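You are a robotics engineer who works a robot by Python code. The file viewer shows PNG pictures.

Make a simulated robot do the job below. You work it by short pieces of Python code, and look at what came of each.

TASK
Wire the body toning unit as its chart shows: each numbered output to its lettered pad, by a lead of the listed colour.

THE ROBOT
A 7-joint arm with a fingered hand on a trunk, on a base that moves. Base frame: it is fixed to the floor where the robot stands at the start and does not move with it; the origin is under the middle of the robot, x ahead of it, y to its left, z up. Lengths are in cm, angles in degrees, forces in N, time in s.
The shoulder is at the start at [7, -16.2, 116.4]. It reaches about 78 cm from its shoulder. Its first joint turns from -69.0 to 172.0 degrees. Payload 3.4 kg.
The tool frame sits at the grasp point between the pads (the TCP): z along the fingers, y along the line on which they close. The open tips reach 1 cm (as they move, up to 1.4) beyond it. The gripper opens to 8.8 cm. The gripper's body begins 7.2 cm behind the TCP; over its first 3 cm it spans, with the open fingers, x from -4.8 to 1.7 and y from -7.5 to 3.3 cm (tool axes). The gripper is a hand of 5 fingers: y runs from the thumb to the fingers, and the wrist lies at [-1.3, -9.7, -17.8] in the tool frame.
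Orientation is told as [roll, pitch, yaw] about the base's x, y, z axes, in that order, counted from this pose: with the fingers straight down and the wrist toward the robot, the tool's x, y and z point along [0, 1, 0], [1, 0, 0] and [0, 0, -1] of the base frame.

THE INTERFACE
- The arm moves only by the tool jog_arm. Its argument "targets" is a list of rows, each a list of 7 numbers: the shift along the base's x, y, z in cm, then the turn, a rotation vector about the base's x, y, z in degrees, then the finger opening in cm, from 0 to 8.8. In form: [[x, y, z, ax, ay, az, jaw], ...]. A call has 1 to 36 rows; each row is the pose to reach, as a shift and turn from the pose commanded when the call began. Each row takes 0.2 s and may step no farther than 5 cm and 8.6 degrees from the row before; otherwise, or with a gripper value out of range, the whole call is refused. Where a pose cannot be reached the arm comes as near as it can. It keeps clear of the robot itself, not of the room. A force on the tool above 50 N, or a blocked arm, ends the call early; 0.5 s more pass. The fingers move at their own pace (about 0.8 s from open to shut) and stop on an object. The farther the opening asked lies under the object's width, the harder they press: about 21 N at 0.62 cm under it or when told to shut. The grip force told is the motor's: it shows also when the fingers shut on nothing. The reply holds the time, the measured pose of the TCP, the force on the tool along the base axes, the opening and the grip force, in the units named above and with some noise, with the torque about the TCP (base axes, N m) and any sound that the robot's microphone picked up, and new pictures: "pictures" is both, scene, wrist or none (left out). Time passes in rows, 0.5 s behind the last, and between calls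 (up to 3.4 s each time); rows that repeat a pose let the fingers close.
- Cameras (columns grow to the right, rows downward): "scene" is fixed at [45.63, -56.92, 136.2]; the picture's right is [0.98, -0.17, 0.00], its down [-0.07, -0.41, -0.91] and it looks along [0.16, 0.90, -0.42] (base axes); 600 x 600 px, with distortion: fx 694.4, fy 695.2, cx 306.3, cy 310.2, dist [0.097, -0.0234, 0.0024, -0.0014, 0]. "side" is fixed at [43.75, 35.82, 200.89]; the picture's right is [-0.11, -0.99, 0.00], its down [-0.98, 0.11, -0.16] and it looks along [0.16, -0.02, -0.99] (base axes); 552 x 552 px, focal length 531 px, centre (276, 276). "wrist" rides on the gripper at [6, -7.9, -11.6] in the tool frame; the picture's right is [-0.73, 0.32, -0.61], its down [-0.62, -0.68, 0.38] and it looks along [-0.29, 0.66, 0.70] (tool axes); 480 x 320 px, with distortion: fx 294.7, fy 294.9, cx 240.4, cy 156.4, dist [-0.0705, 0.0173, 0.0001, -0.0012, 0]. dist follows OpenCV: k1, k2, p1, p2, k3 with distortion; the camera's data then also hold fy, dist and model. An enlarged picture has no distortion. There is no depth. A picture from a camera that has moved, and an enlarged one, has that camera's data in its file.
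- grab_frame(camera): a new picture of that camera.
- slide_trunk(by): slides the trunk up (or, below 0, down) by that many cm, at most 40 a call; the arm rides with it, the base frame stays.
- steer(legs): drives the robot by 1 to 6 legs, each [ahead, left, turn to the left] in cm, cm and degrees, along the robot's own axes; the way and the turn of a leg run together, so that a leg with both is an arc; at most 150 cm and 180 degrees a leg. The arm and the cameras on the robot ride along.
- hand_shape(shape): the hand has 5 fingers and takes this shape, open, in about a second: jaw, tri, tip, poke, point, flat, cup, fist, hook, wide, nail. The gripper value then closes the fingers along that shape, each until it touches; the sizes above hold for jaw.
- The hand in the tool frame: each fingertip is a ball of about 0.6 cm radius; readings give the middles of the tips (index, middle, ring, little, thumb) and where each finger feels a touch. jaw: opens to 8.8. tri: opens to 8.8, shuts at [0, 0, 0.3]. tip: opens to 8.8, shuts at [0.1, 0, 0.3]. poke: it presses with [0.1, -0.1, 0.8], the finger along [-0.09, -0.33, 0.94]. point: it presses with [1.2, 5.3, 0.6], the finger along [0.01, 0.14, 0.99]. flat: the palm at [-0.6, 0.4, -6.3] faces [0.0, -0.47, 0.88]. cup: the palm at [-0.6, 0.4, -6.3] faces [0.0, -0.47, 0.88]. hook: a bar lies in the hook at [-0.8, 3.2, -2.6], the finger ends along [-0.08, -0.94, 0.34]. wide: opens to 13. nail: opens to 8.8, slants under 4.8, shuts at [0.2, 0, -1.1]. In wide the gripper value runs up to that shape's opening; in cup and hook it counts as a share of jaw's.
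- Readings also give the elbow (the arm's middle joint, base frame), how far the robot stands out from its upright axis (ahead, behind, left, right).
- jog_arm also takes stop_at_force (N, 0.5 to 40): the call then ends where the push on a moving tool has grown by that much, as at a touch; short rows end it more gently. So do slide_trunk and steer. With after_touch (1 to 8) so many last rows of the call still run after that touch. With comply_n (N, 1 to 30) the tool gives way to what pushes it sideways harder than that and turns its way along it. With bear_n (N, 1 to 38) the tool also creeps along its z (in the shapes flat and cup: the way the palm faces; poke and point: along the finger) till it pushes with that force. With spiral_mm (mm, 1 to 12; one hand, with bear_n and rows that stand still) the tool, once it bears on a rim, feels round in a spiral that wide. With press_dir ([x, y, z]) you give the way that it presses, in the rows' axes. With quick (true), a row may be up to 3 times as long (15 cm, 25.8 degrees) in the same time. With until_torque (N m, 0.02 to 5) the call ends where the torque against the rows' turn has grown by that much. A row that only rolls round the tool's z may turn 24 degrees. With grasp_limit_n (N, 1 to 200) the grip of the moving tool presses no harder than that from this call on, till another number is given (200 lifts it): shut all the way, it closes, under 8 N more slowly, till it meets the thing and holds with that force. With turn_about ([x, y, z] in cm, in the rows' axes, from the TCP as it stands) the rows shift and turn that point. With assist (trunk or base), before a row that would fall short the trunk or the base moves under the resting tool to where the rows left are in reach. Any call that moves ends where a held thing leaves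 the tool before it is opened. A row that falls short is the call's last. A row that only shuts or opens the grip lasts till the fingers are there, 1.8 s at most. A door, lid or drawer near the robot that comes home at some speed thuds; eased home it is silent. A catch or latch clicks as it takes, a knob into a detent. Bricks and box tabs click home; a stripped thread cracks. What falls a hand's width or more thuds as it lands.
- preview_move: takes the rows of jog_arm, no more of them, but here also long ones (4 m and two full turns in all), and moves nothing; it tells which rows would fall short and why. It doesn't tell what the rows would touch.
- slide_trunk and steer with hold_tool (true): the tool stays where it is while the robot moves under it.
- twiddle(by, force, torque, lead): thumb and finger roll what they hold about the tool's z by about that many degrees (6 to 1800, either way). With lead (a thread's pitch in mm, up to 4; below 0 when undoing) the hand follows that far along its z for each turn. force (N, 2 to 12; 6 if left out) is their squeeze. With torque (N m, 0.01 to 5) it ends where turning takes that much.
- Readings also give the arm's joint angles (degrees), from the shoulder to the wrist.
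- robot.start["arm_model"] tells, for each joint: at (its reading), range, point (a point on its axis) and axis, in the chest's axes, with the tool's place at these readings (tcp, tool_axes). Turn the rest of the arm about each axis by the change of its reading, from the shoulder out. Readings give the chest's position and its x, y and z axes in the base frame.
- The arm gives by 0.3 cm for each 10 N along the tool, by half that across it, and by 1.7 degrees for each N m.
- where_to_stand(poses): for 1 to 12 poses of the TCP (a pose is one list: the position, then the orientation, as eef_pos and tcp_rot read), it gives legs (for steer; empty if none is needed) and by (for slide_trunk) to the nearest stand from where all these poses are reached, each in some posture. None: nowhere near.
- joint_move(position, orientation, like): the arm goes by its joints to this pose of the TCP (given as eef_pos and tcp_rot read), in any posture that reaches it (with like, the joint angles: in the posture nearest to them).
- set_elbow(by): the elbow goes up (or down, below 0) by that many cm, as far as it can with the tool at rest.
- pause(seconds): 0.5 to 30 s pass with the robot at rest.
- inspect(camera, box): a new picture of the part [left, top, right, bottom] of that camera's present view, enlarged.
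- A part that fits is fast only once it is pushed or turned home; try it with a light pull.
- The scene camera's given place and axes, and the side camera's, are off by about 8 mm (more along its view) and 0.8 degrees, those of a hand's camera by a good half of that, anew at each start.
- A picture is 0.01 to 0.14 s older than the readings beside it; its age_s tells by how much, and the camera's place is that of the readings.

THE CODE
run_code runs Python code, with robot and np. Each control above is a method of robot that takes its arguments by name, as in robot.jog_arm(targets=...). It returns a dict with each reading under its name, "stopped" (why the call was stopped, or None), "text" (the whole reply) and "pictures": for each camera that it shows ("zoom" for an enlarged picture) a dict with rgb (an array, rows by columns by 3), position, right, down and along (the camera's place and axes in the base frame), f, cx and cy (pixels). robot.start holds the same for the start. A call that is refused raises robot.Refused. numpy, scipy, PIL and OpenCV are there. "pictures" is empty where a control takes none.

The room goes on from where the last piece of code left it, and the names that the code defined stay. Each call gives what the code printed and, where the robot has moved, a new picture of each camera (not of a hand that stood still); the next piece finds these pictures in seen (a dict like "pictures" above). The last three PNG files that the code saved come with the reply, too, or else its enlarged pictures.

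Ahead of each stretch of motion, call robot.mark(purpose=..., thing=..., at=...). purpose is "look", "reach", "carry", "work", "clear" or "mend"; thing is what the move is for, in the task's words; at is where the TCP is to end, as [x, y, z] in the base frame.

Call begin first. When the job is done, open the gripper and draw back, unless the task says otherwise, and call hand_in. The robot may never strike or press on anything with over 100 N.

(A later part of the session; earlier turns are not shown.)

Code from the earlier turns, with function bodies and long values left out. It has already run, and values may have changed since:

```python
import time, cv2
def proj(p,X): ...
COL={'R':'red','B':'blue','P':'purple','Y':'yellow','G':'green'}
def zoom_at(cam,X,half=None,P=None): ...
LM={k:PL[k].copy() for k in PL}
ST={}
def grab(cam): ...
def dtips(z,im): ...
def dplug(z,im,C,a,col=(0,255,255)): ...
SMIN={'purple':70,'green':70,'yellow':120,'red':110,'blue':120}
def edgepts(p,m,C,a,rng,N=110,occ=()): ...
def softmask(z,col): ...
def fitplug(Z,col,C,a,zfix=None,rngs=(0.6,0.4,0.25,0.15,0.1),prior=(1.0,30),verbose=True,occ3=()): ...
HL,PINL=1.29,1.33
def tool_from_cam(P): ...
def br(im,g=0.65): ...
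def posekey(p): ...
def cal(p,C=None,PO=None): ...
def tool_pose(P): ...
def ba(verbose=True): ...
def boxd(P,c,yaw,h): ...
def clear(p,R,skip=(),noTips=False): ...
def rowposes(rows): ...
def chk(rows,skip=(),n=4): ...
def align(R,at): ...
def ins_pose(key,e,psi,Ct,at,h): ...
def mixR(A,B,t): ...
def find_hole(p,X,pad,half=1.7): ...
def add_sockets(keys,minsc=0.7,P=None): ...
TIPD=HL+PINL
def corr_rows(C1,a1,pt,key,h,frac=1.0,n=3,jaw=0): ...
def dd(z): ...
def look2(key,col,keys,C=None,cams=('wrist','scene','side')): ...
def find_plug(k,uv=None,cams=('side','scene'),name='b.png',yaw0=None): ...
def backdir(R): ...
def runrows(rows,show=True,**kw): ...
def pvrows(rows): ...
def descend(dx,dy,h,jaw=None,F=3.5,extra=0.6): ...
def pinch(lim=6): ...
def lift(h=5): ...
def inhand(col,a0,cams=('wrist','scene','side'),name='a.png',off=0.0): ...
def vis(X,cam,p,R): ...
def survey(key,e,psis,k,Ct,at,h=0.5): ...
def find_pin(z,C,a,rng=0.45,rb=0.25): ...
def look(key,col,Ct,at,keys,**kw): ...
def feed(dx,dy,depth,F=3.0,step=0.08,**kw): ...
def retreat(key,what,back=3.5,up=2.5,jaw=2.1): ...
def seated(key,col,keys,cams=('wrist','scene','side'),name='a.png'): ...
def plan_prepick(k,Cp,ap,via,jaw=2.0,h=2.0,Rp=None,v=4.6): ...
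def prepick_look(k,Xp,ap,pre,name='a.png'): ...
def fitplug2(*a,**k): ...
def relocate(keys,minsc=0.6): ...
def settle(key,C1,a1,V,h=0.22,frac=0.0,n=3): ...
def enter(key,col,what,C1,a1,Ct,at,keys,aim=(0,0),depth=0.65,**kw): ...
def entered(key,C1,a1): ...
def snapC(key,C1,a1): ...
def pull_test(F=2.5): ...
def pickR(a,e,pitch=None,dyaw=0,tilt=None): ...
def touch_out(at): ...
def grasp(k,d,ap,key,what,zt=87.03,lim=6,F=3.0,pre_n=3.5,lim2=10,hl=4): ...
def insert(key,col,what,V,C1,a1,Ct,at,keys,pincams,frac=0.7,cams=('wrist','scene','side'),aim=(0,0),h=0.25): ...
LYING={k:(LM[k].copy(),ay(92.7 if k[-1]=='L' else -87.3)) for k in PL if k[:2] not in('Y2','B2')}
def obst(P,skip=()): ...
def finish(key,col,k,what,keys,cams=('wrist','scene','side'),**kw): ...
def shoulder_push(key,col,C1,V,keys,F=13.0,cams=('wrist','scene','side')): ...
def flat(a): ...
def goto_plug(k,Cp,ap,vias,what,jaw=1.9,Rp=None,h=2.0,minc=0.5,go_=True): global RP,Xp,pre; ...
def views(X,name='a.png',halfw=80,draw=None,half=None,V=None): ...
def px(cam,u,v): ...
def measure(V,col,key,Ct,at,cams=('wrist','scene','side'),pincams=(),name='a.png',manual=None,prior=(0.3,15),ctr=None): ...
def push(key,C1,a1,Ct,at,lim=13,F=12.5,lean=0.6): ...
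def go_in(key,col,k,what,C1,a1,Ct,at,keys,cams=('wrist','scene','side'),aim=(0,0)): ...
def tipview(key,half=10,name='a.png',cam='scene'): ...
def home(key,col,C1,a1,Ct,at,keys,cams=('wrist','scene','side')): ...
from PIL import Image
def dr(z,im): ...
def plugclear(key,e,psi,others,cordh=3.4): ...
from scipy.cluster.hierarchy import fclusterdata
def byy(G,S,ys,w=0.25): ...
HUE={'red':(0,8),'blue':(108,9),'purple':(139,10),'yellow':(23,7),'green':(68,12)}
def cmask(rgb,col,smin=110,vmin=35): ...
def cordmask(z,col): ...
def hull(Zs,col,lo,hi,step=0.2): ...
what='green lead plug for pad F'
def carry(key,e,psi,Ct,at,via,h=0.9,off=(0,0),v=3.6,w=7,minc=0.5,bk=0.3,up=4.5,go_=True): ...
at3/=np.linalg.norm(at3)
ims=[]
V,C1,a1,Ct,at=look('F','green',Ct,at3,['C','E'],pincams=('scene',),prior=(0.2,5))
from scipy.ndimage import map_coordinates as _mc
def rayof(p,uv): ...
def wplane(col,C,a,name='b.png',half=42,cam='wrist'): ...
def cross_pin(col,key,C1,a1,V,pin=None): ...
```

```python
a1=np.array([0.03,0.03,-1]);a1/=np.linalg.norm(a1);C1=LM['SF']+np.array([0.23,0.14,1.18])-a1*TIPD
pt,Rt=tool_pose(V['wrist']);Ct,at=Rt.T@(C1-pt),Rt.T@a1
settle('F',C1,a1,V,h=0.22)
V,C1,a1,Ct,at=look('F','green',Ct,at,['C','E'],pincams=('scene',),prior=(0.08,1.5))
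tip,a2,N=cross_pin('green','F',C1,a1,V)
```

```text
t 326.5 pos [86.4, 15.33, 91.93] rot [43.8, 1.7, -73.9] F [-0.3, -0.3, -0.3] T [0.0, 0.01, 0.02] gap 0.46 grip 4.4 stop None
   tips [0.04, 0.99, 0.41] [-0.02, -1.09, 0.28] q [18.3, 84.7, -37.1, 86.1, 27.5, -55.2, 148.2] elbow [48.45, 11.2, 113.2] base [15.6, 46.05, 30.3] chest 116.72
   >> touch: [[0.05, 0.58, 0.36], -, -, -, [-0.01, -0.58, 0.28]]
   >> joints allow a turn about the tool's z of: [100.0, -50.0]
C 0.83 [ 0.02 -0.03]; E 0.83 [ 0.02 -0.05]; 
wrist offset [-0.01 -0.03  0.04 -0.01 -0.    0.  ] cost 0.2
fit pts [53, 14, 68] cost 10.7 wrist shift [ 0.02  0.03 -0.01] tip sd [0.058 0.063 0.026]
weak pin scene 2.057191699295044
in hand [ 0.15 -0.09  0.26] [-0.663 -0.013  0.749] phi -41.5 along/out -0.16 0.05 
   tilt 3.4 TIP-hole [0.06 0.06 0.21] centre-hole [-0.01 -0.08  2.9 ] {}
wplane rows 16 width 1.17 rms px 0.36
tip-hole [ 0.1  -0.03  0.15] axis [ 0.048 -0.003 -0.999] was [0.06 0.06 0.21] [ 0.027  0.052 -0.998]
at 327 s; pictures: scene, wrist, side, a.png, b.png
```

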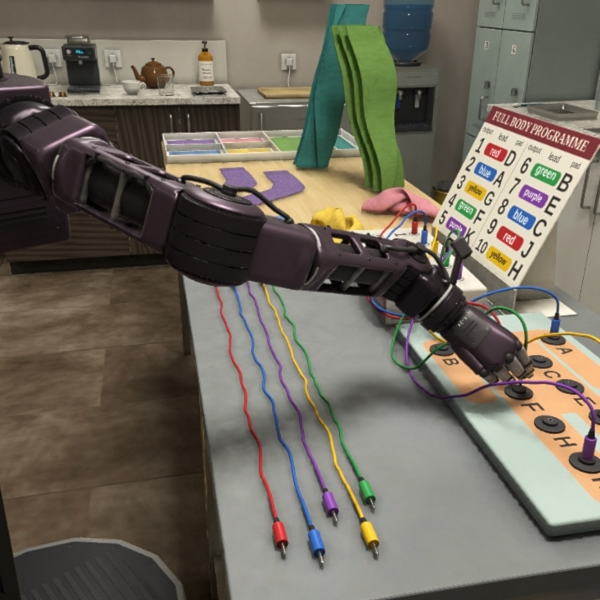

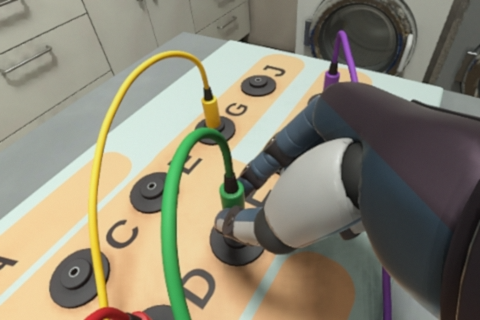

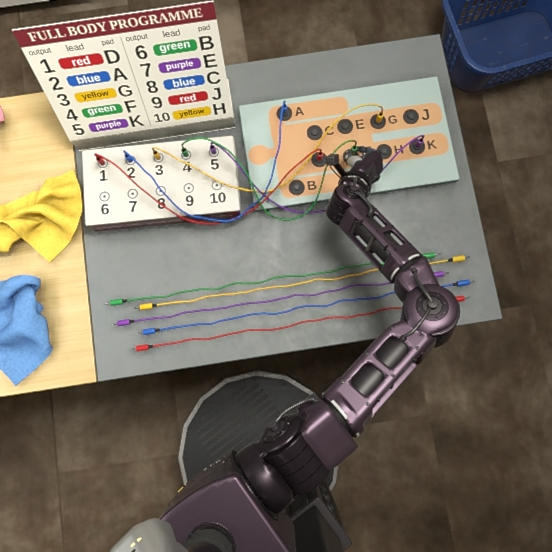

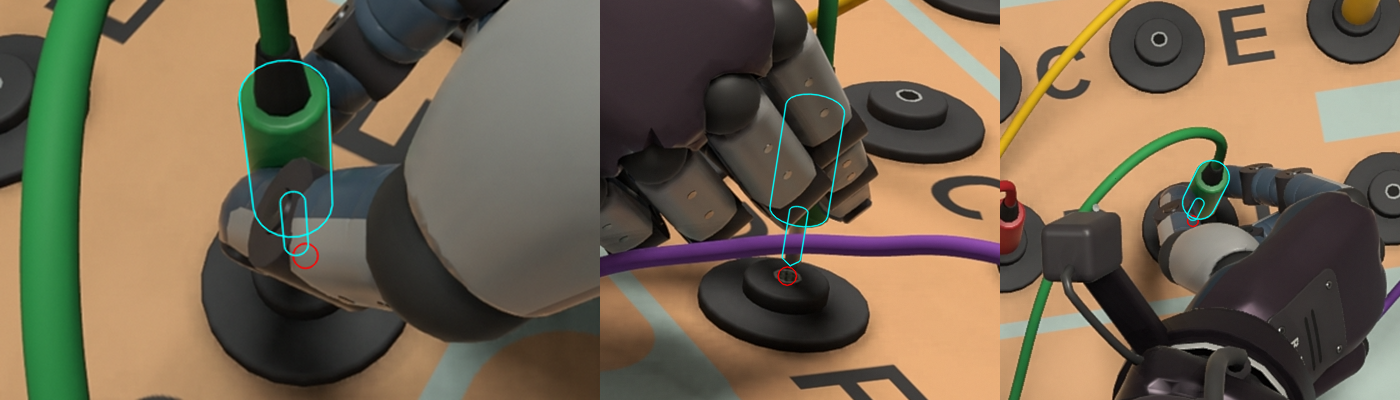

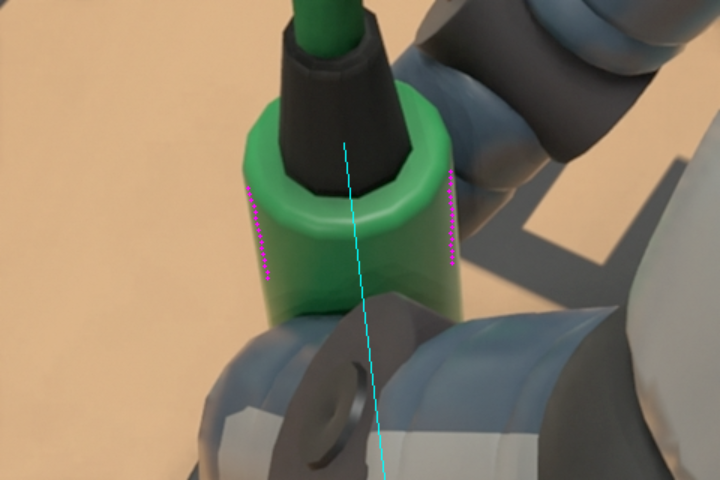

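```python
keys=['C','E']
C1=LM['SF']+np.array([0.04,0.01,0.2])-a1*TIPD
sn,(V,C1,a1,Ct,at)=go_in('F','green','G2',what,C1,a1,Ct,at,keys); print(sn)
```

```text
t 329.6 pos [86.42, 15.37, 91.23] rot [43.8, 1.7, -73.9] F [-1.1, -0.9, 2.3] T [-0.02, -0.03, 0.04] gap 0.36 grip 9.7 stop stopped in row 11: the force on the tool changed by as much as was asked; the commanded pose now lies on the row's line, as far along as the tool got
   tips [0.09, 0.79, 0.4] [0.01, -1.05, 0.29] q [17.7, 83.9, -37.3, 85.5, 26.6, -54.7, 148.9] elbow [48.47, 11.15, 112.6] base [15.6, 46.05, 30.3] chest 116.72
   >> touch: [[0.02, 0.52, 0.46], -, -, -, [-0.01, -0.71, 0.27]]
   >> joints allow a turn about the tool's z of: [100.0, -60.0]
   >> stopped in row 11: the force on the tool changed by as much as was asked; the commanded pose now lies on the row's line, as far along as the tool got
C 0.84 [-0.1  -0.01]; E 0.84 [-0.07 -0.05]; 
wrist offset [ 0.02  0.04  0.1   0.   -0.01  0.  ] cost 0.4
fit pts [51, 0, 67] cost 9.7 wrist shift [0.01 0.01 0.  ] tip sd [0.085 0.11  0.085]
in hand [ 0.17 -0.15  0.32] [-0.641 -0.011  0.768] phi -39.8 along/out -0.1 0.07 
   tilt 4.6 TIP-hole [ 0.09  0.18 -0.56] centre-hole [-0.06  0.03  2.12] {}
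lean [0.14 0.06] depth 1.69
t 332.2 pos [86.34, 15.25, 90.23] rot [44.2, 1.5, -73.9] F [0.3, 0.0, 10.7] T [0.0, -0.01, 0.02] gap 0.39 grip 13.2 stop None
   tips [0.19, 0.76, 0.36] [0.12, -1.14, 0.28] q [17.2, 82.2, -37.5, 83.8, 24.6, -53.6, 149.9] elbow [48.41, 11.65, 111.73] base [15.6, 46.05, 30.3] chest 116.79
   >> touch: [[0.2, 0.48, 0.39], -, -, -, [0.24, -0.68, 0.3]]
   >> joints allow a turn about the tool's z of: [100.0, -60.0]
   >> heard: snap
SNAP True
C 0.85 [-0.02 -0.02]; E 0.26 [ 0.03 -0.07]; 
wrist offset [ 0.02 -0.    0.02 -0.   -0.   -0.  ] cost 0.0
fit pts [53, 0, 79] cost 10.1 wrist shift [ 0.06  0.05 -0.01] tip sd [0.06  0.063 0.096]
in hand [ 0.39 -0.19  0.14] [-0.687 -0.019  0.727] phi -43.4 along/out -0.29 0.05 
   tilt 2.8 TIP-hole [ 0.01  0.11 -1.51] centre-hole [ 0.01 -0.02  1.18] {}
True
at 332 s; pictures: scene, wrist, side, b.png, c.png
```

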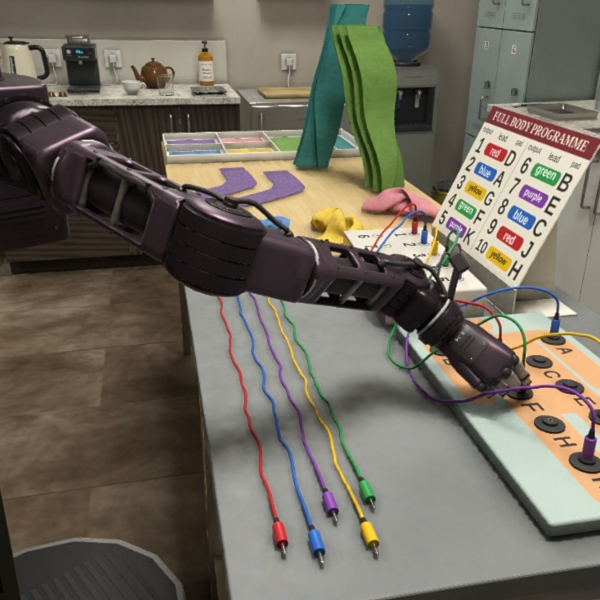

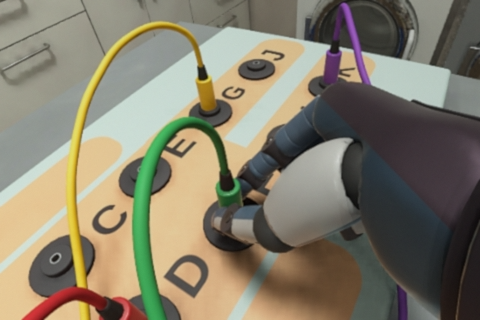

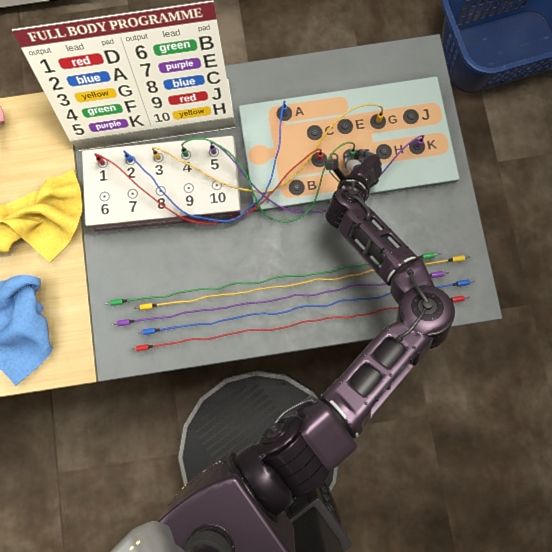

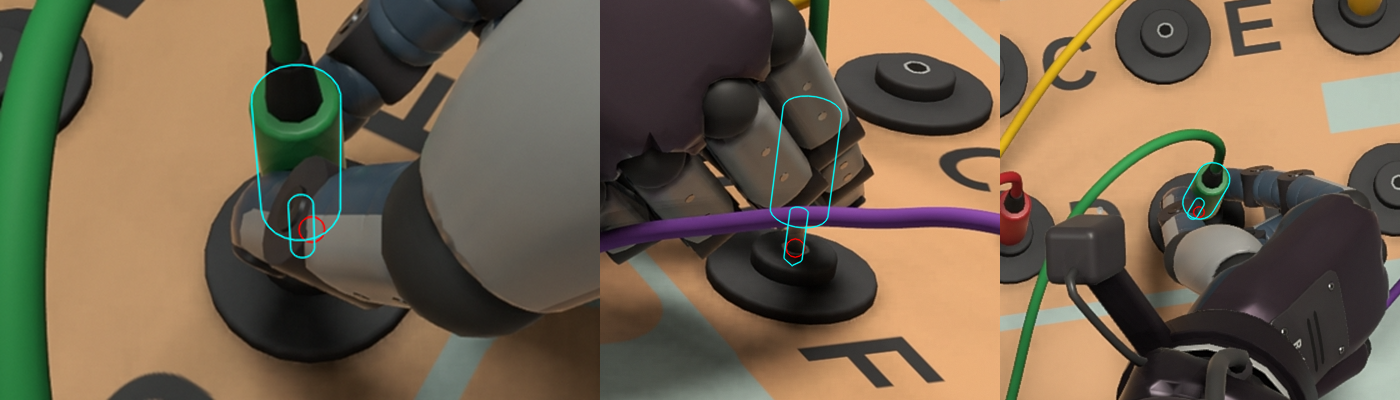

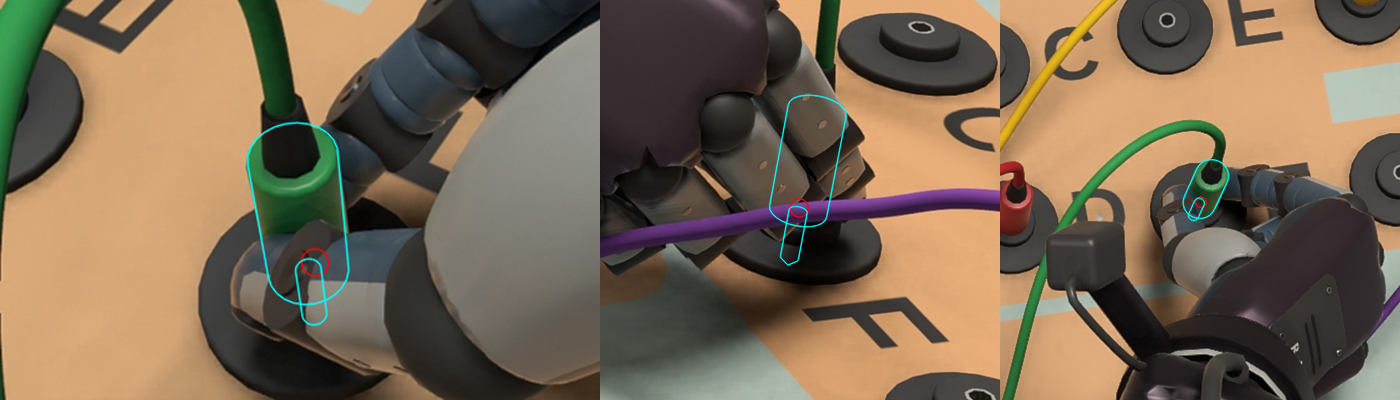

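```python
print(finish('F','green','G2',what,keys,back=3.5,up=3.0))
try:
    Cp,ap=find_plug('G1R',uv=(429,256),name='b.png'); ap=flat(ap)
except Exception as e: print(e)
```

```text
pull: F [-1.5, 0.8, 0.2] pos [86.49, 15.39, 90.46] stopped in row 6:  []
C 0.84 [-0.06 -0.06]; E 0.49 [-0.02 -0.07]; 
wrist offset [ 0.05 -0.01  0.05 -0.   -0.01 -0.  ] cost 0.2
fit pts [97, 70, 105] cost 16.2 wrist shift [ 0.03  0.02 -0.03] tip sd [0.018 0.015 0.015]
SEATED? F centre-hole [-0.04  0.01  1.27] tilt 1.5
True
fit green [63.55  0.55 86.74] [-0.75  -0.554  0.362] pts [24, 29] cost/pt 1.22
G1R [63.55  0.55 86.74] yaw -143.6 was [62.86  1.28 86.92]
at 336 s; pictures: scene, wrist, side, c.png, b.png
```

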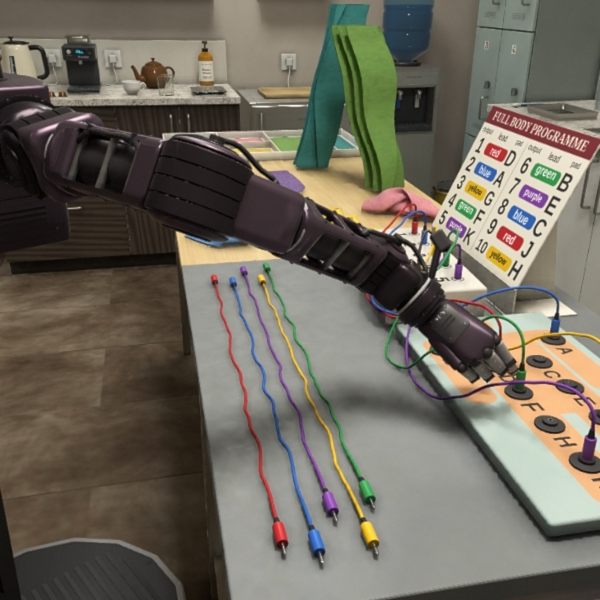

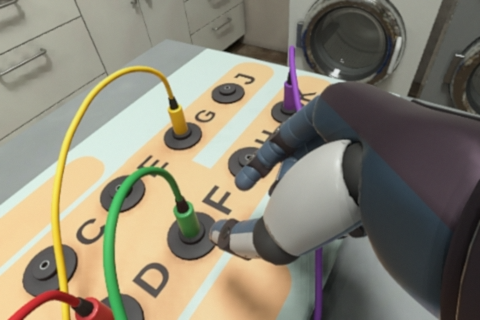

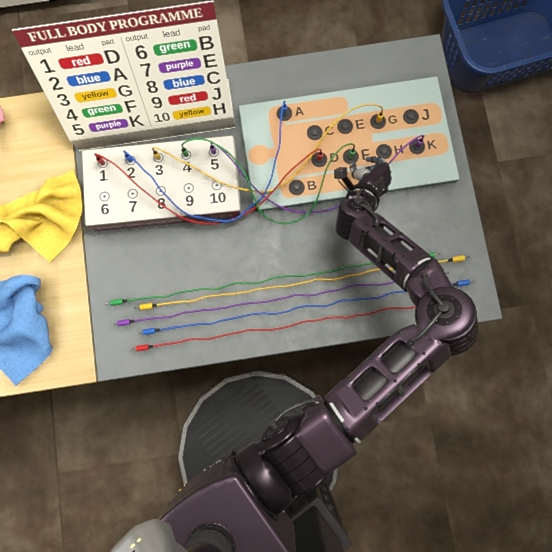

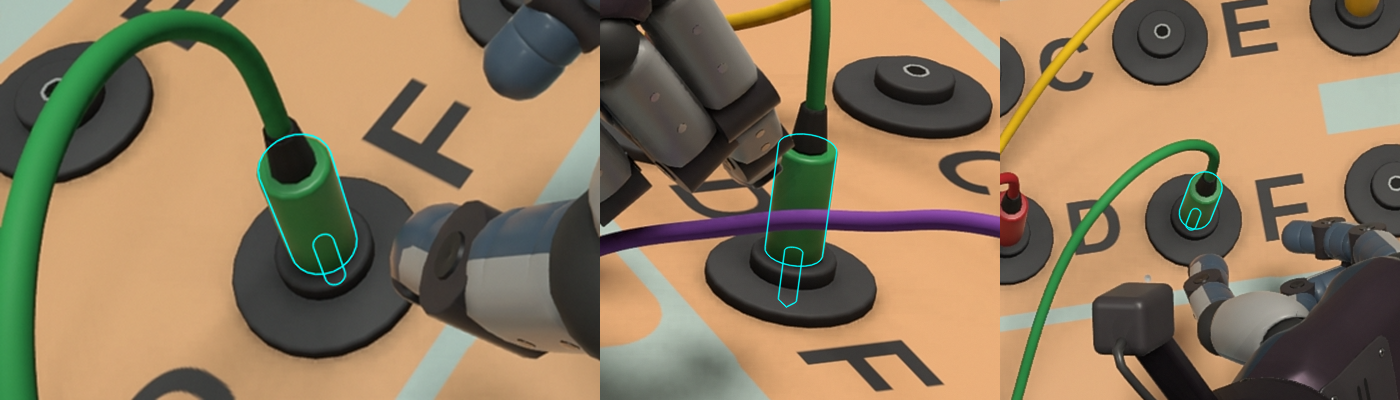

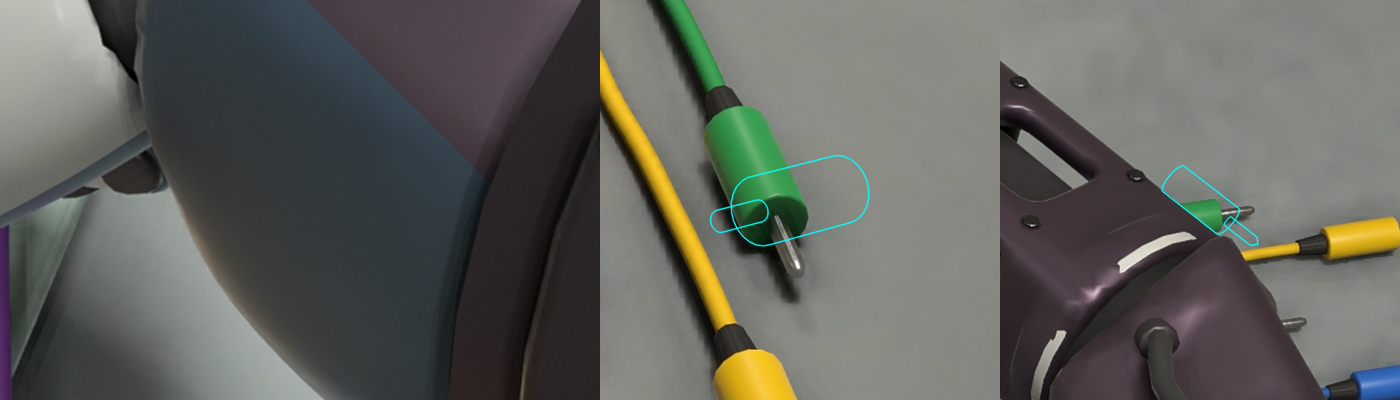

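```python
C0_,a0_=LYING['G1R']
V=views(C0_,name=None);Cp,ap=fitplug([V['scene'],V['side']],'green',C0_-[0,0,0.15],a0_,zfix=86.75,rngs=(0.3,0.2,0.1));ap=flat(ap)
print(Cp,np.degrees(np.arctan2(ap[1],ap[0])),C0_)
views(Cp,V=V,name='a.png',draw=lambda z,im:dplug(z,im,Cp,ap))
def cordx(z,col,ys,x0,x1,zz=86.33):
    m=cordmask(z,col);out=[]
    for y in ys:
        xs=np.arange(x0,x1,0.03);u=proj(cal(z),np.c_[xs,np.full(len(xs),y),np.full(len(xs),zz)]).round().astype(int);u=np.clip(u,0,[m.shape[1]-1,m.shape[0]-1]);v=m[u[:,1],u[:,0]]
        out.append((round(y,1),round(float(xs[v].mean()),2) if v.any() else None))
    return out
print(cordx(V['scene'],'yellow',Cp[1]+np.arange(-2,4,1.),59.5,62.5))
```

```text
fit green [62.91  1.32 86.75] [ 0.028 -1.     0.001] pts [99, 41] cost/pt 0.54
[62.91043395  1.31518147 86.74778908] -88.40060395969643 [62.85636508  1.27914222 86.91986862]
[(np.float64(-0.7), 61.5), (np.float64(0.3), 61.44), (np.float64(1.3), 61.35), (np.float64(2.3), 61.26), (np.float64(3.3), 61.12), (np.float64(4.3), 60.99)]
at 336 s; pictures: a.png
```

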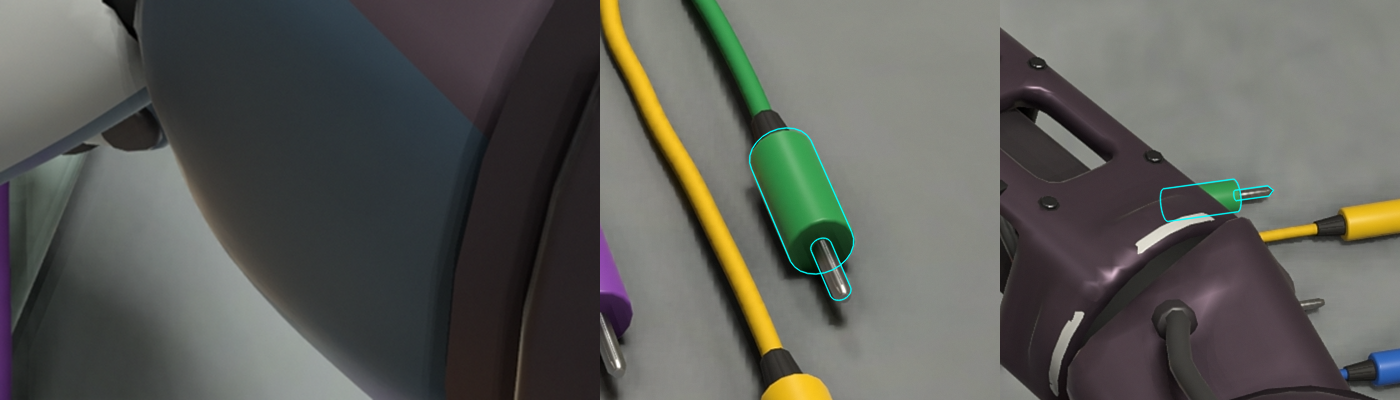

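```python
def grasp(k,d,ap,key,what,zt=87.03,lim=6,F=3.0,pre_n=3.5,lim2=10,hl=4,slide=None):
    h=ST['p'][2]-zt
    if slide is None:r=descend(d[0],d[1],h,F=F)
    else:
        j=ST['jaw'];s=np.array(slide);n=max(1,int(np.ceil((h-0.55)/0.45)))
        rows=[[d[0]*min(1,2*i/n),d[1]*min(1,2*i/n),-(h-0.55)*i/n,0,0,0,j] for i in range(1,n+1)]
        rows+=[[d[0]+s[0]*t,d[1]+s[1]*t,-(h-z),0,0,0,j] for t,z in ((0.35,0.45),(0.75,0.36),(1,0.28),(1,0.2),(1,0.1),(1,0),(1,-.1),(1,-.2),(1,-.3),(1,-.4),(1,-.5),(1,-.6))]
        r=runrows(rows,stop_at_force=F)
    if r['stopped'] is None or abs(r['eef_pos'][2]-zt)>0.4:
        print('UNEXPECTED touch height');views(ST['p'],draw=dtips);return None
    return close_lift(k,ap,key,what,lim,pre_n,lim2,hl)
def close_lift(k,ap,key,what,lim=6,pre_n=3.5,lim2=10,hl=4):
    dz=-max(0,pre_n-ST['r']['ft_force'][2])/17
    r=runrows([[0,0,dz,0,0,0,ST['jaw']]]*(1 if dz<-0.06 else 0)+[[0,0,dz,0,0,0,0]]*2,grasp_limit_n=lim)
    F_=np.array(r['fingertips']);sp=np.linalg.norm(F_[0]-F_[4]);at=ST['R'].T@ap;o1=touch_out(at);print('span',sp.round(2),'touch out',o1)
    if not 1.65<sp<2.5:
        print('UNEXPECTED span',sp);views(ST['p'],draw=dtips);return None
    robot.mark(purpose='carry',thing=what,at=(LM['S'+key]+[0,0,1.6]).round(1).tolist())
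    runrows([[0,0,z,0,0,0,0] for z in np.array([0.1,0.26,0.46,0.7,1.0])*hl],grasp_limit_n=lim2);print('touch out',touch_out(at))
    return inhand(COL[k[0]],ap)
what='green lead plug for pad B'
Cq=Cp+np.array([0.2,0,0])
vias=[[((77,11,98.5),0.12),((68,5,97.5),0.6)],[((77,11,100),0.05),((68,5,99),0.5)],[((76,11,99),0.3),((66,4,98),0.85)]]
d=goto_plug('G1R',Cq,ap,vias,what)
```

```text
clearance [(2.0, 'table', 'tTip', 18), (2.36, 'P1R', 'tIP', 18), (4.01, 'Y1R', 'tTip', 18), (6.55, 'B1R', 'tTip', 18)]
via [((77, 11, 98.5), 0.12), ((68, 5, 97.5), 0.6)] 19 rows; at pick [(0.69, 'table', 'iDIP'), (1.23, 'P1R', 'tIP'), (5.05, 'Y1R', 'tIP')]
t 340.1 pos [63.12, 1.4, 89.08] rot [-52.1, -0.8, 1.4] F [-0.1, -0.9, -0.4] T [-0.04, -0.01, 0.01] gap 1.94 grip 0.1 stop None
   tips [0.03, 1.62, 0.31] [-0.03, -1.63, 0.2] q [-22.9, 116.8, -57.6, 116.6, 2.4, -63.3, 108.6] elbow [49.37, 14.03, 127.17] base [15.6, 46.05, 30.3] chest 116.86
   >> joints allow a turn about the tool's z of: [20.0, -170.0]
cam tool [63.2   1.47 89.12] reading [63.12  1.4  89.08] to go [-0.06  0.08  0.04]
at 340 s; pictures: scene, wrist, side, a.png
```

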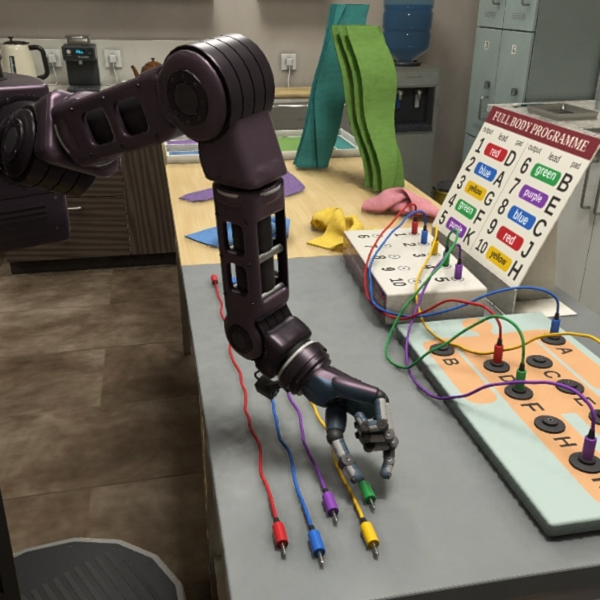

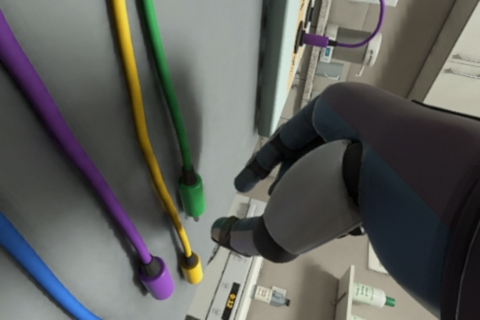

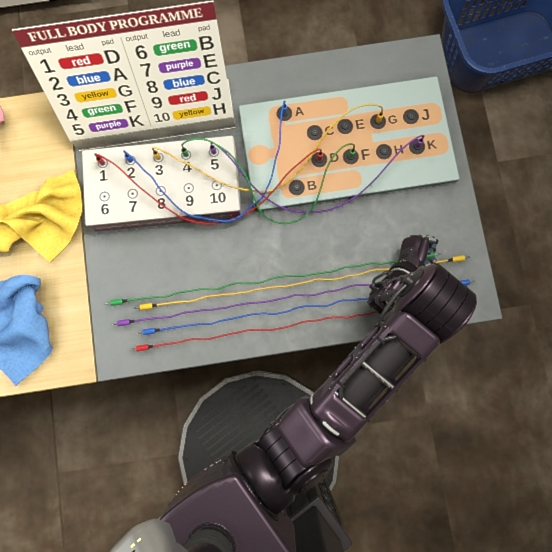

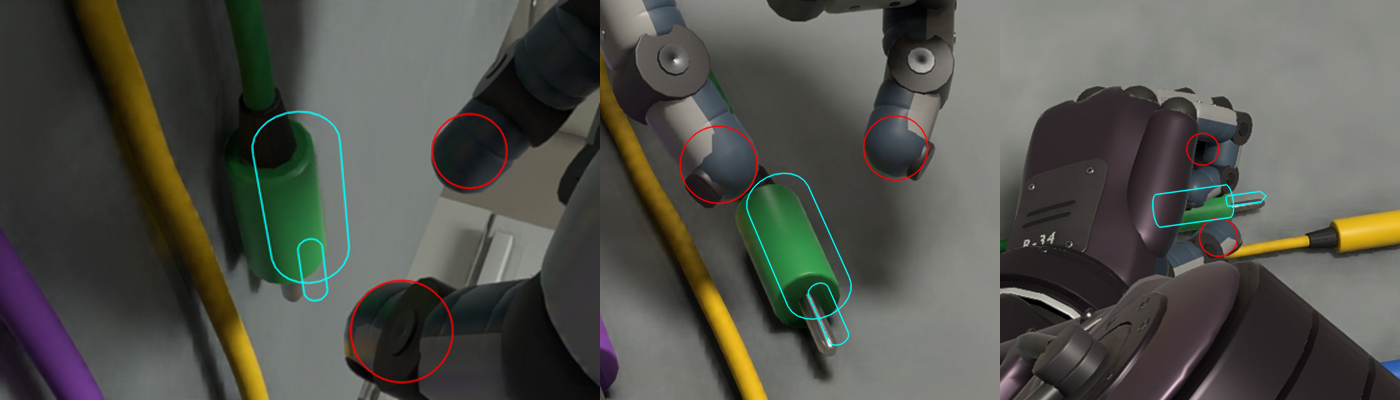

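```python
o=grasp('G1R',d,ap,'B',what,zt=86.9,slide=(0.5,0))
if o is not None:
    Ct,at=o; survey('B','R',[-30,-45,-55,-62],'G1R',Ct,at)
```

```text
t 343.0 pos [63.54, 1.52, 87.11] rot [-52.1, -0.7, 1.4] F [-0.9, 0.8, 2.3] T [-0.02, 0.08, -0.05] gap 1.99 grip 0.1 stop stopped in row 12: the force on the tool changed by as much as was asked; the commanded pose now lies on the row's line, as far along as the tool got
   tips [0.03, 1.62, 0.31] [-0.19, -1.64, 0.33] q [-23.6, 111.9, -54.7, 113.3, 2.6, -64.3, 105.2] elbow [49.05, 12.97, 124.72] base [15.6, 46.05, 30.3] chest 116.83
   >> joints allow a turn about the tool's z of: [20.0, -150.0]
   >> stopped in row 12: the force on the tool changed by as much as was asked; the commanded pose now lies on the row's line, as far along as the tool got
t 344.6 pos [63.45, 1.63, 86.99] rot [-52.1, -0.8, 1.4] F [-0.6, 1.0, 2.2] T [-0.02, 0.02, -0.01] gap 0.0 grip 6.4 stop None
   tips [0.09, 0.83, 0.48] [-0.26, -1.03, 0.26] q [-23.6, 111.8, -54.7, 113.5, 2.5, -64.6, 105.3] elbow [49.07, 12.95, 124.61] base [15.6, 46.05, 30.3] chest 116.83
   >> mean force: [-0.56, 0.74, 2.4]
   >> touch: [[0.06, 0.45, 0.36], -, -, -, [-0.22, -0.64, 0.37]]
   >> joints allow a turn about the tool's z of: [20.0, -150.0]
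span 1.91 touch out 0.0
t 346.1 pos [63.61, 1.51, 90.87] rot [-51.9, -1.0, 1.5] F [-0.2, 0.0, 0.7] T [0.01, 0.02, -0.01] gap 0.0 grip 10.2 stop None
   tips [0.73, 0.61, 0.4] [-0.67, -0.67, 0.29] q [-20.2, 119.7, -59.1, 117.9, 3.5, -61.4, 107.9] elbow [49.08, 14.3, 128.71] base [15.6, 46.05, 30.3] chest 116.79
   >> touch: [[0.43, 0.48, 0.38], -, -, -, [-0.44, -0.47, 0.18]]
   >> joints allow a turn about the tool's z of: [20.0, -180.0]
touch out -0.15
fit green [63.63  1.29 90.73] [ 0.386 -0.917 -0.097] pts [53, 67, 25] cost/pt 0.75
in hand [-0.03 -0.03  0.34] [-0.49   0.359  0.795] phi -31.7 along 0.03 out -0.05 span 1.9
-30 margin 18 scene tip/base 0.48 -0.39 side tip/top -0.49 -0.02 [(1.92, 'board', 'rPIP'), (2.9, 'plugD', 'iMCP')]
-45 margin 18 scene tip/base 0.0 -0.58 side tip/top -0.54 -0.04 [(1.92, 'board', 'rPIP'), (3.32, 'plugD', 'iPIP')]
-55 margin 16 scene tip/base 0.06 -0.64 side tip/top -0.62 -0.23 [(1.92, 'board', 'rPIP'), (3.78, 'plugD', 'iPIP')]
-62 margin 5 scene tip/base 0.11 -0.36 side tip/top -0.74 -0.43 [(1.92, 'board', 'rPIP'), (3.95, 'table', 'rPIP')]
at 346 s; pictures: scene, wrist, side, a.png
```

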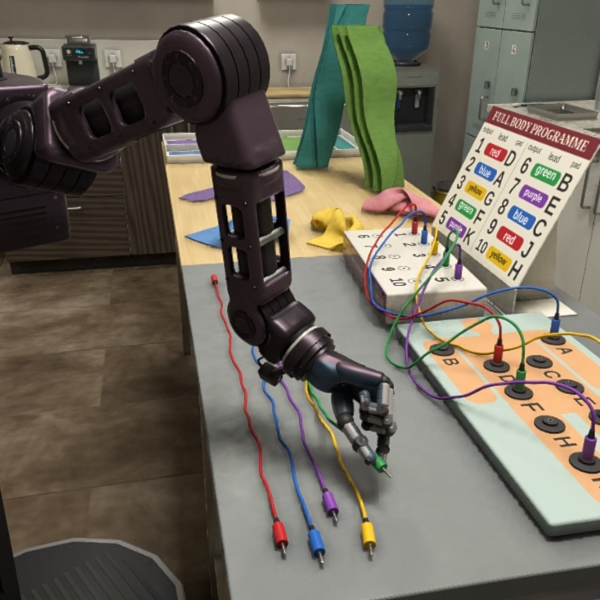

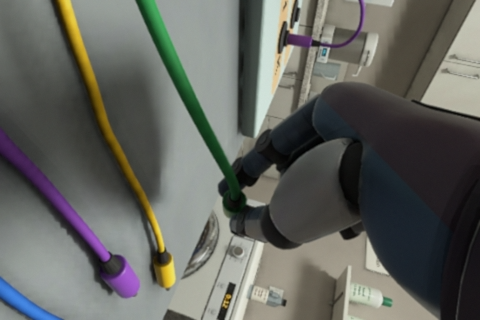

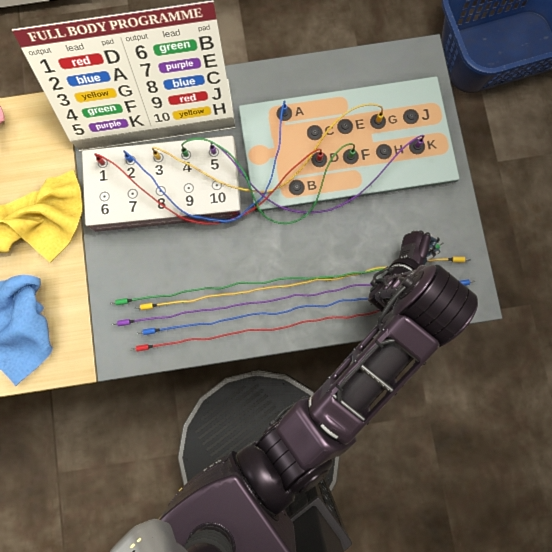

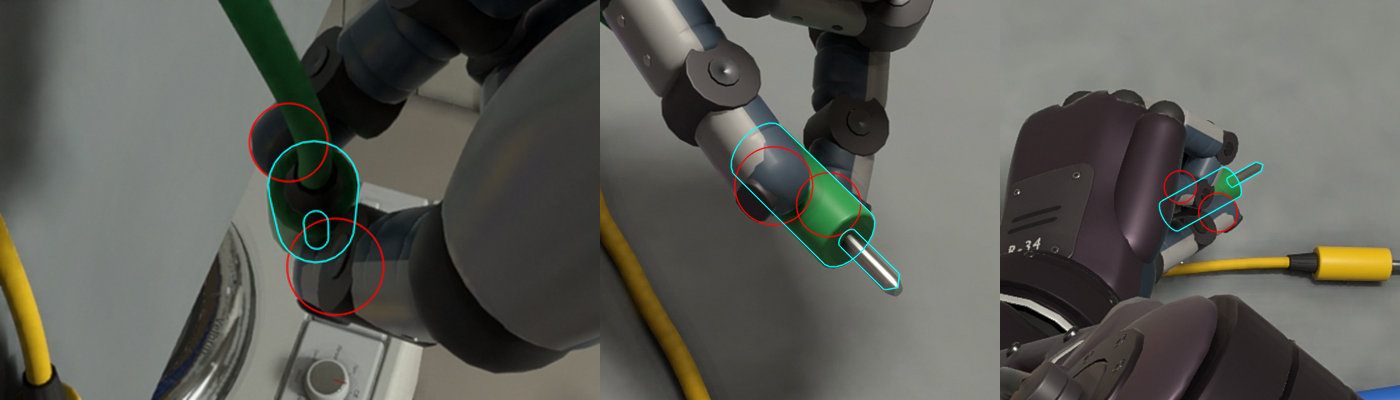

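```python
runrows([[0,0,0,0,0,0,0]]*2,grasp_limit_n=4)
print(touch_out(at))
o=inhand('green',ST['R']@at)
```

```text
t 347.0 pos [63.57, 1.52, 90.82] rot [-52.1, -0.9, 1.5] F [0.0, 0.0, -0.1] T [0.0, 0.02, -0.02] gap 0.0 grip 4.5 stop None
   tips [0.2, 0.89, 0.57] [-0.28, -1.16, 0.3] q [-20.3, 119.6, -59.0, 117.9, 3.5, -61.5, 107.9] elbow [49.16, 14.43, 128.34] base [15.6, 46.05, 30.3] chest 116.79
   >> mean force: [-0.09, 0.14, -0.05]
   >> touch: [[0.1, 0.54, 0.44], -, -, -, [-0.22, -0.65, 0.44]]
   >> joints allow a turn about the tool's z of: [20.0, -180.0]
-0.03
fit green [63.51  1.09 90.69] [ 0.185 -0.978  0.093] pts [53, 73, 38] cost/pt 0.47
in hand [-0.16 -0.18  0.44] [-0.677  0.158  0.718] phi -43.3 along 0.08 out -0.09 span 2.12
at 347 s; pictures: scene, wrist, side, a.png
```

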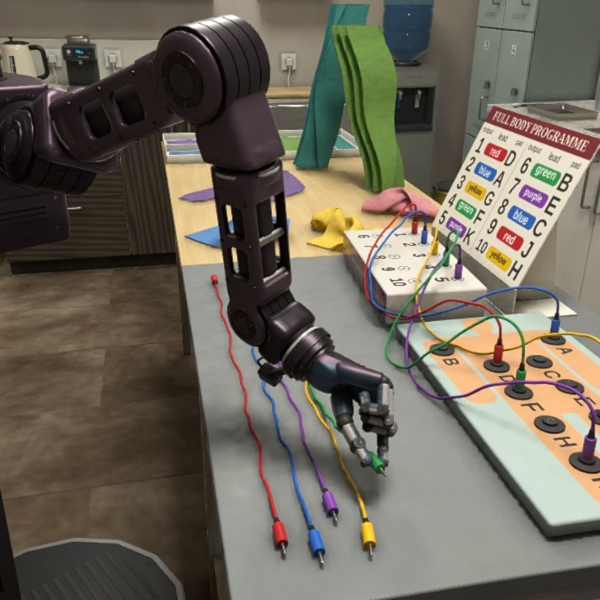

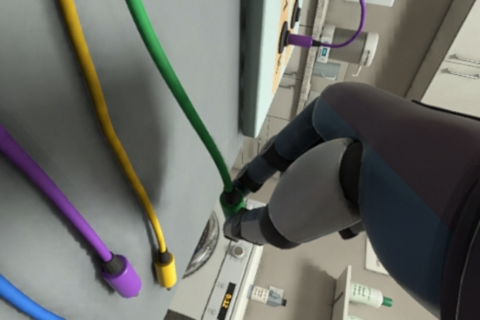

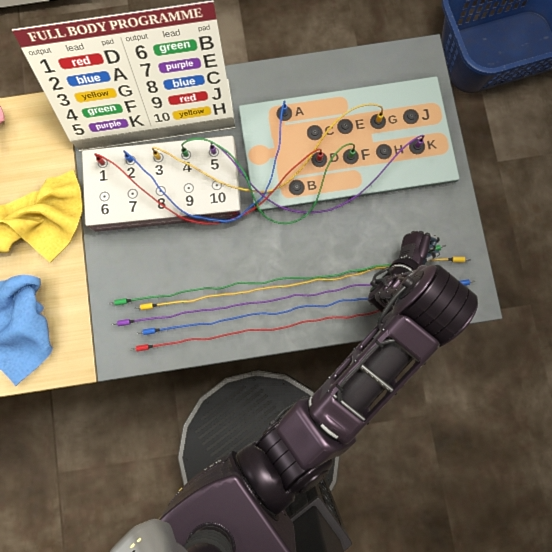

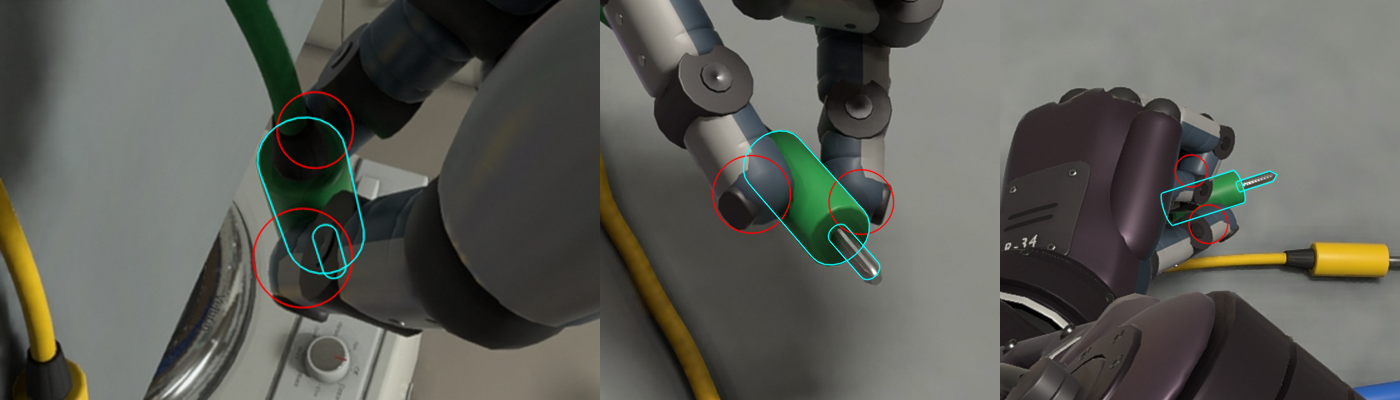

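```python
Ct,at=o
def near_cords(key,cams=('scene','side'),r=4.5,H=10,name='a.png',cols=('red','yellow','green','blue','purple')):
    S=LM['S'+key];Z=[zoom_at(c,S+[0,0,3],half=60,P=cal(grab(c))) if c!='wrist' else grab('wrist') for c in cams];out={}
    for col in cols:
        G=hull(Z,col,S+[-r,-r,-0.8],S+[r,r,H],0.15)-S
        if len(G)<5:continue
        lab=fclusterdata(G[::max(1,len(G)//1500)],0.5,'distance');G=G[::max(1,len(G)//1500)]
        for l in np.unique(lab):
            g=G[lab==l]
            if len(g)<25:continue
            dd=np.hypot(g[:,0],g[:,1]);i=dd.argmin();print(col,'n',len(g),'nearest',g[i].round(1),'from',g[g[:,1].argmin()].round(1),'to',g[g[:,1].argmax()].round(1))
    ims=[]
    for z in Z:
        im=np.ascontiguousarray(z['rgb'].copy());p=cal(z)
        for h in range(0,9):cv2.circle(im,tuple(int(x) for x in proj(p,S+[0,0,h])),2,(0,255,255),-1)
        ims.append(cv2.resize(im,(int(600*im.shape[1]/im.shape[0]),600)))
    Image.fromarray(np.hstack(ims)).save(name)
near_cords('B')
survey('B','R',[-20,-30,-45,-55,-60],'G1R',Ct,at)
```

```text
red n 46 nearest [ 2.3 -4.4  8.4] from [ 2.1 -4.5  8.5] to [ 2.6 -4.2  8.4]
red n 475 nearest [1.4 0.9 6.9] from [ 4.4 -3.8  7.3] to [-0.9  4.3  3.7]
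yellow n 38 nearest [-2.8  3.7  9.7] from [-3.   3.7  9.7] to [-3.   4.3  9. ]
yellow n 191 nearest [ 1.2  1.8 -0.3] from [ 1.2  1.8 -0.3] to [-0.1  4.3  0.1]
yellow n 299 nearest [ 1.7  1.2 -0.3] from [ 4.4 -2.  -0.8] to [ 1.8  1.8 -0.8]
green n 141 nearest [-2.2 -4.5  2.1] from [-3.  -4.5  1.8] to [-4.5 -3.2 -0.5]
purple n 111 nearest [-4.5  2.5 -0.8] from [-4.5  2.5 -0.8] to [-3.9  4.3 -0.8]
-20 margin 18 scene tip/base 0.22 -0.39 side tip/top -0.49 0.42 [(1.8, 'board', 'lPIP'), (3.04, 'plugD', 'iPIP')]
-30 margin 18 scene tip/base -0.17 -0.26 side tip/top -0.62 0.42 [(1.8, 'board', 'lPIP'), (3.19, 'plugD', 'iPIP')]
-45 margin 18 scene tip/base -0.26 -0.5 side tip/top -0.72 0.4 [(1.8, 'board', 'lPIP'), (3.76, 'plugD', 'iPIP')]
-55 margin 16 scene tip/base -0.05 -0.62 side tip/top -0.43 0.42 [(1.8, 'board', 'lPIP'), (3.83, 'table', 'lPIP')]
-60 margin 10 scene tip/base -0.03 -0.3 side tip/top -0.33 0.42 [(1.82, 'board', 'lPIP'), (3.83, 'table', 'lPIP')]
at 347 s; pictures: a.png
```

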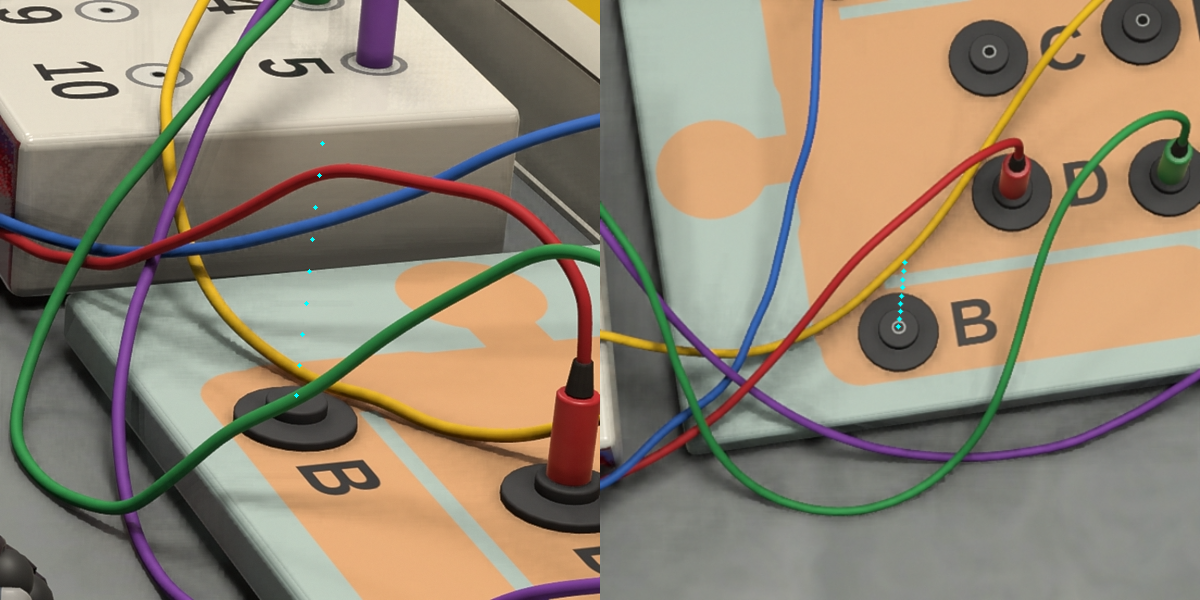

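```python
at2=at.copy();at2[1]=0.09;at2/=np.linalg.norm(at2)
keys=['C','E','H']
if carry('B','R',-59,Ct,at2,[((65.5,6,97),0.2),((74,21,100),0.7)],h=0.9,bk=0.8):
    V,C1,a1,Ct,at=look('B','green',Ct,at2,keys,pincams=('scene',))
```

```text
clearance [(4.14, 'board', 'iTip', 18), (5.09, 'plugD', 'iDIP', 18), (5.54, 'table', 'tTip', 0), (5.74, 'P1R', 'tTip', 0)]
19 rows ok
t 351.6 pos [80.92, 28.03, 93.2] rot [43.6, 4.9, -58.5] F [-0.3, 0.7, -1.2] T [0.01, 0.01, 0.01] gap 0.0 grip 3.8 stop None
   tips [0.24, 0.77, 0.46] [-0.71, -0.97, 0.29] q [-6.1, 82.8, -9.2, 109.6, 25.6, -63.2, 145.5] elbow [47.25, 10.75, 112.14] base [15.6, 46.05, 30.3] chest 116.75
   >> touch: [[-0.01, 0.44, 0.47], -, -, -, [-0.49, -0.66, 0.28]]
   >> joints allow a turn about the tool's z of: [70.0, -60.0]
C 0.88 [-0.05 -0.1 ]; E 0.91 [-0.06 -0.11]; H 0.9 [-0.06 -0.12]; 
wrist offset [ 0.09 -0.02  0.06 -0.03 -0.01  0.02] cost 0.6
fit pts [64, 22, 97] cost 20.1 wrist shift [-0.   -0.01  0.  ] tip sd [0.046 0.037 0.023]
fit pts [58, 18, 78] cost 13.7 wrist shift [-0.01 -0.01  0.  ] tip sd [0.015 0.028 0.017]
in hand [-0.17 -0.13  0.55] [-0.628  0.22   0.747] phi -40.0 along/out 0.08 0.15 
   tilt 8.4 TIP-hole [ 0.49 -0.23  1.11] centre-hole [ 0.16 -0.01  3.77] {'scene': 5.56}
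at 352 s; pictures: scene, wrist, side, a.png
```

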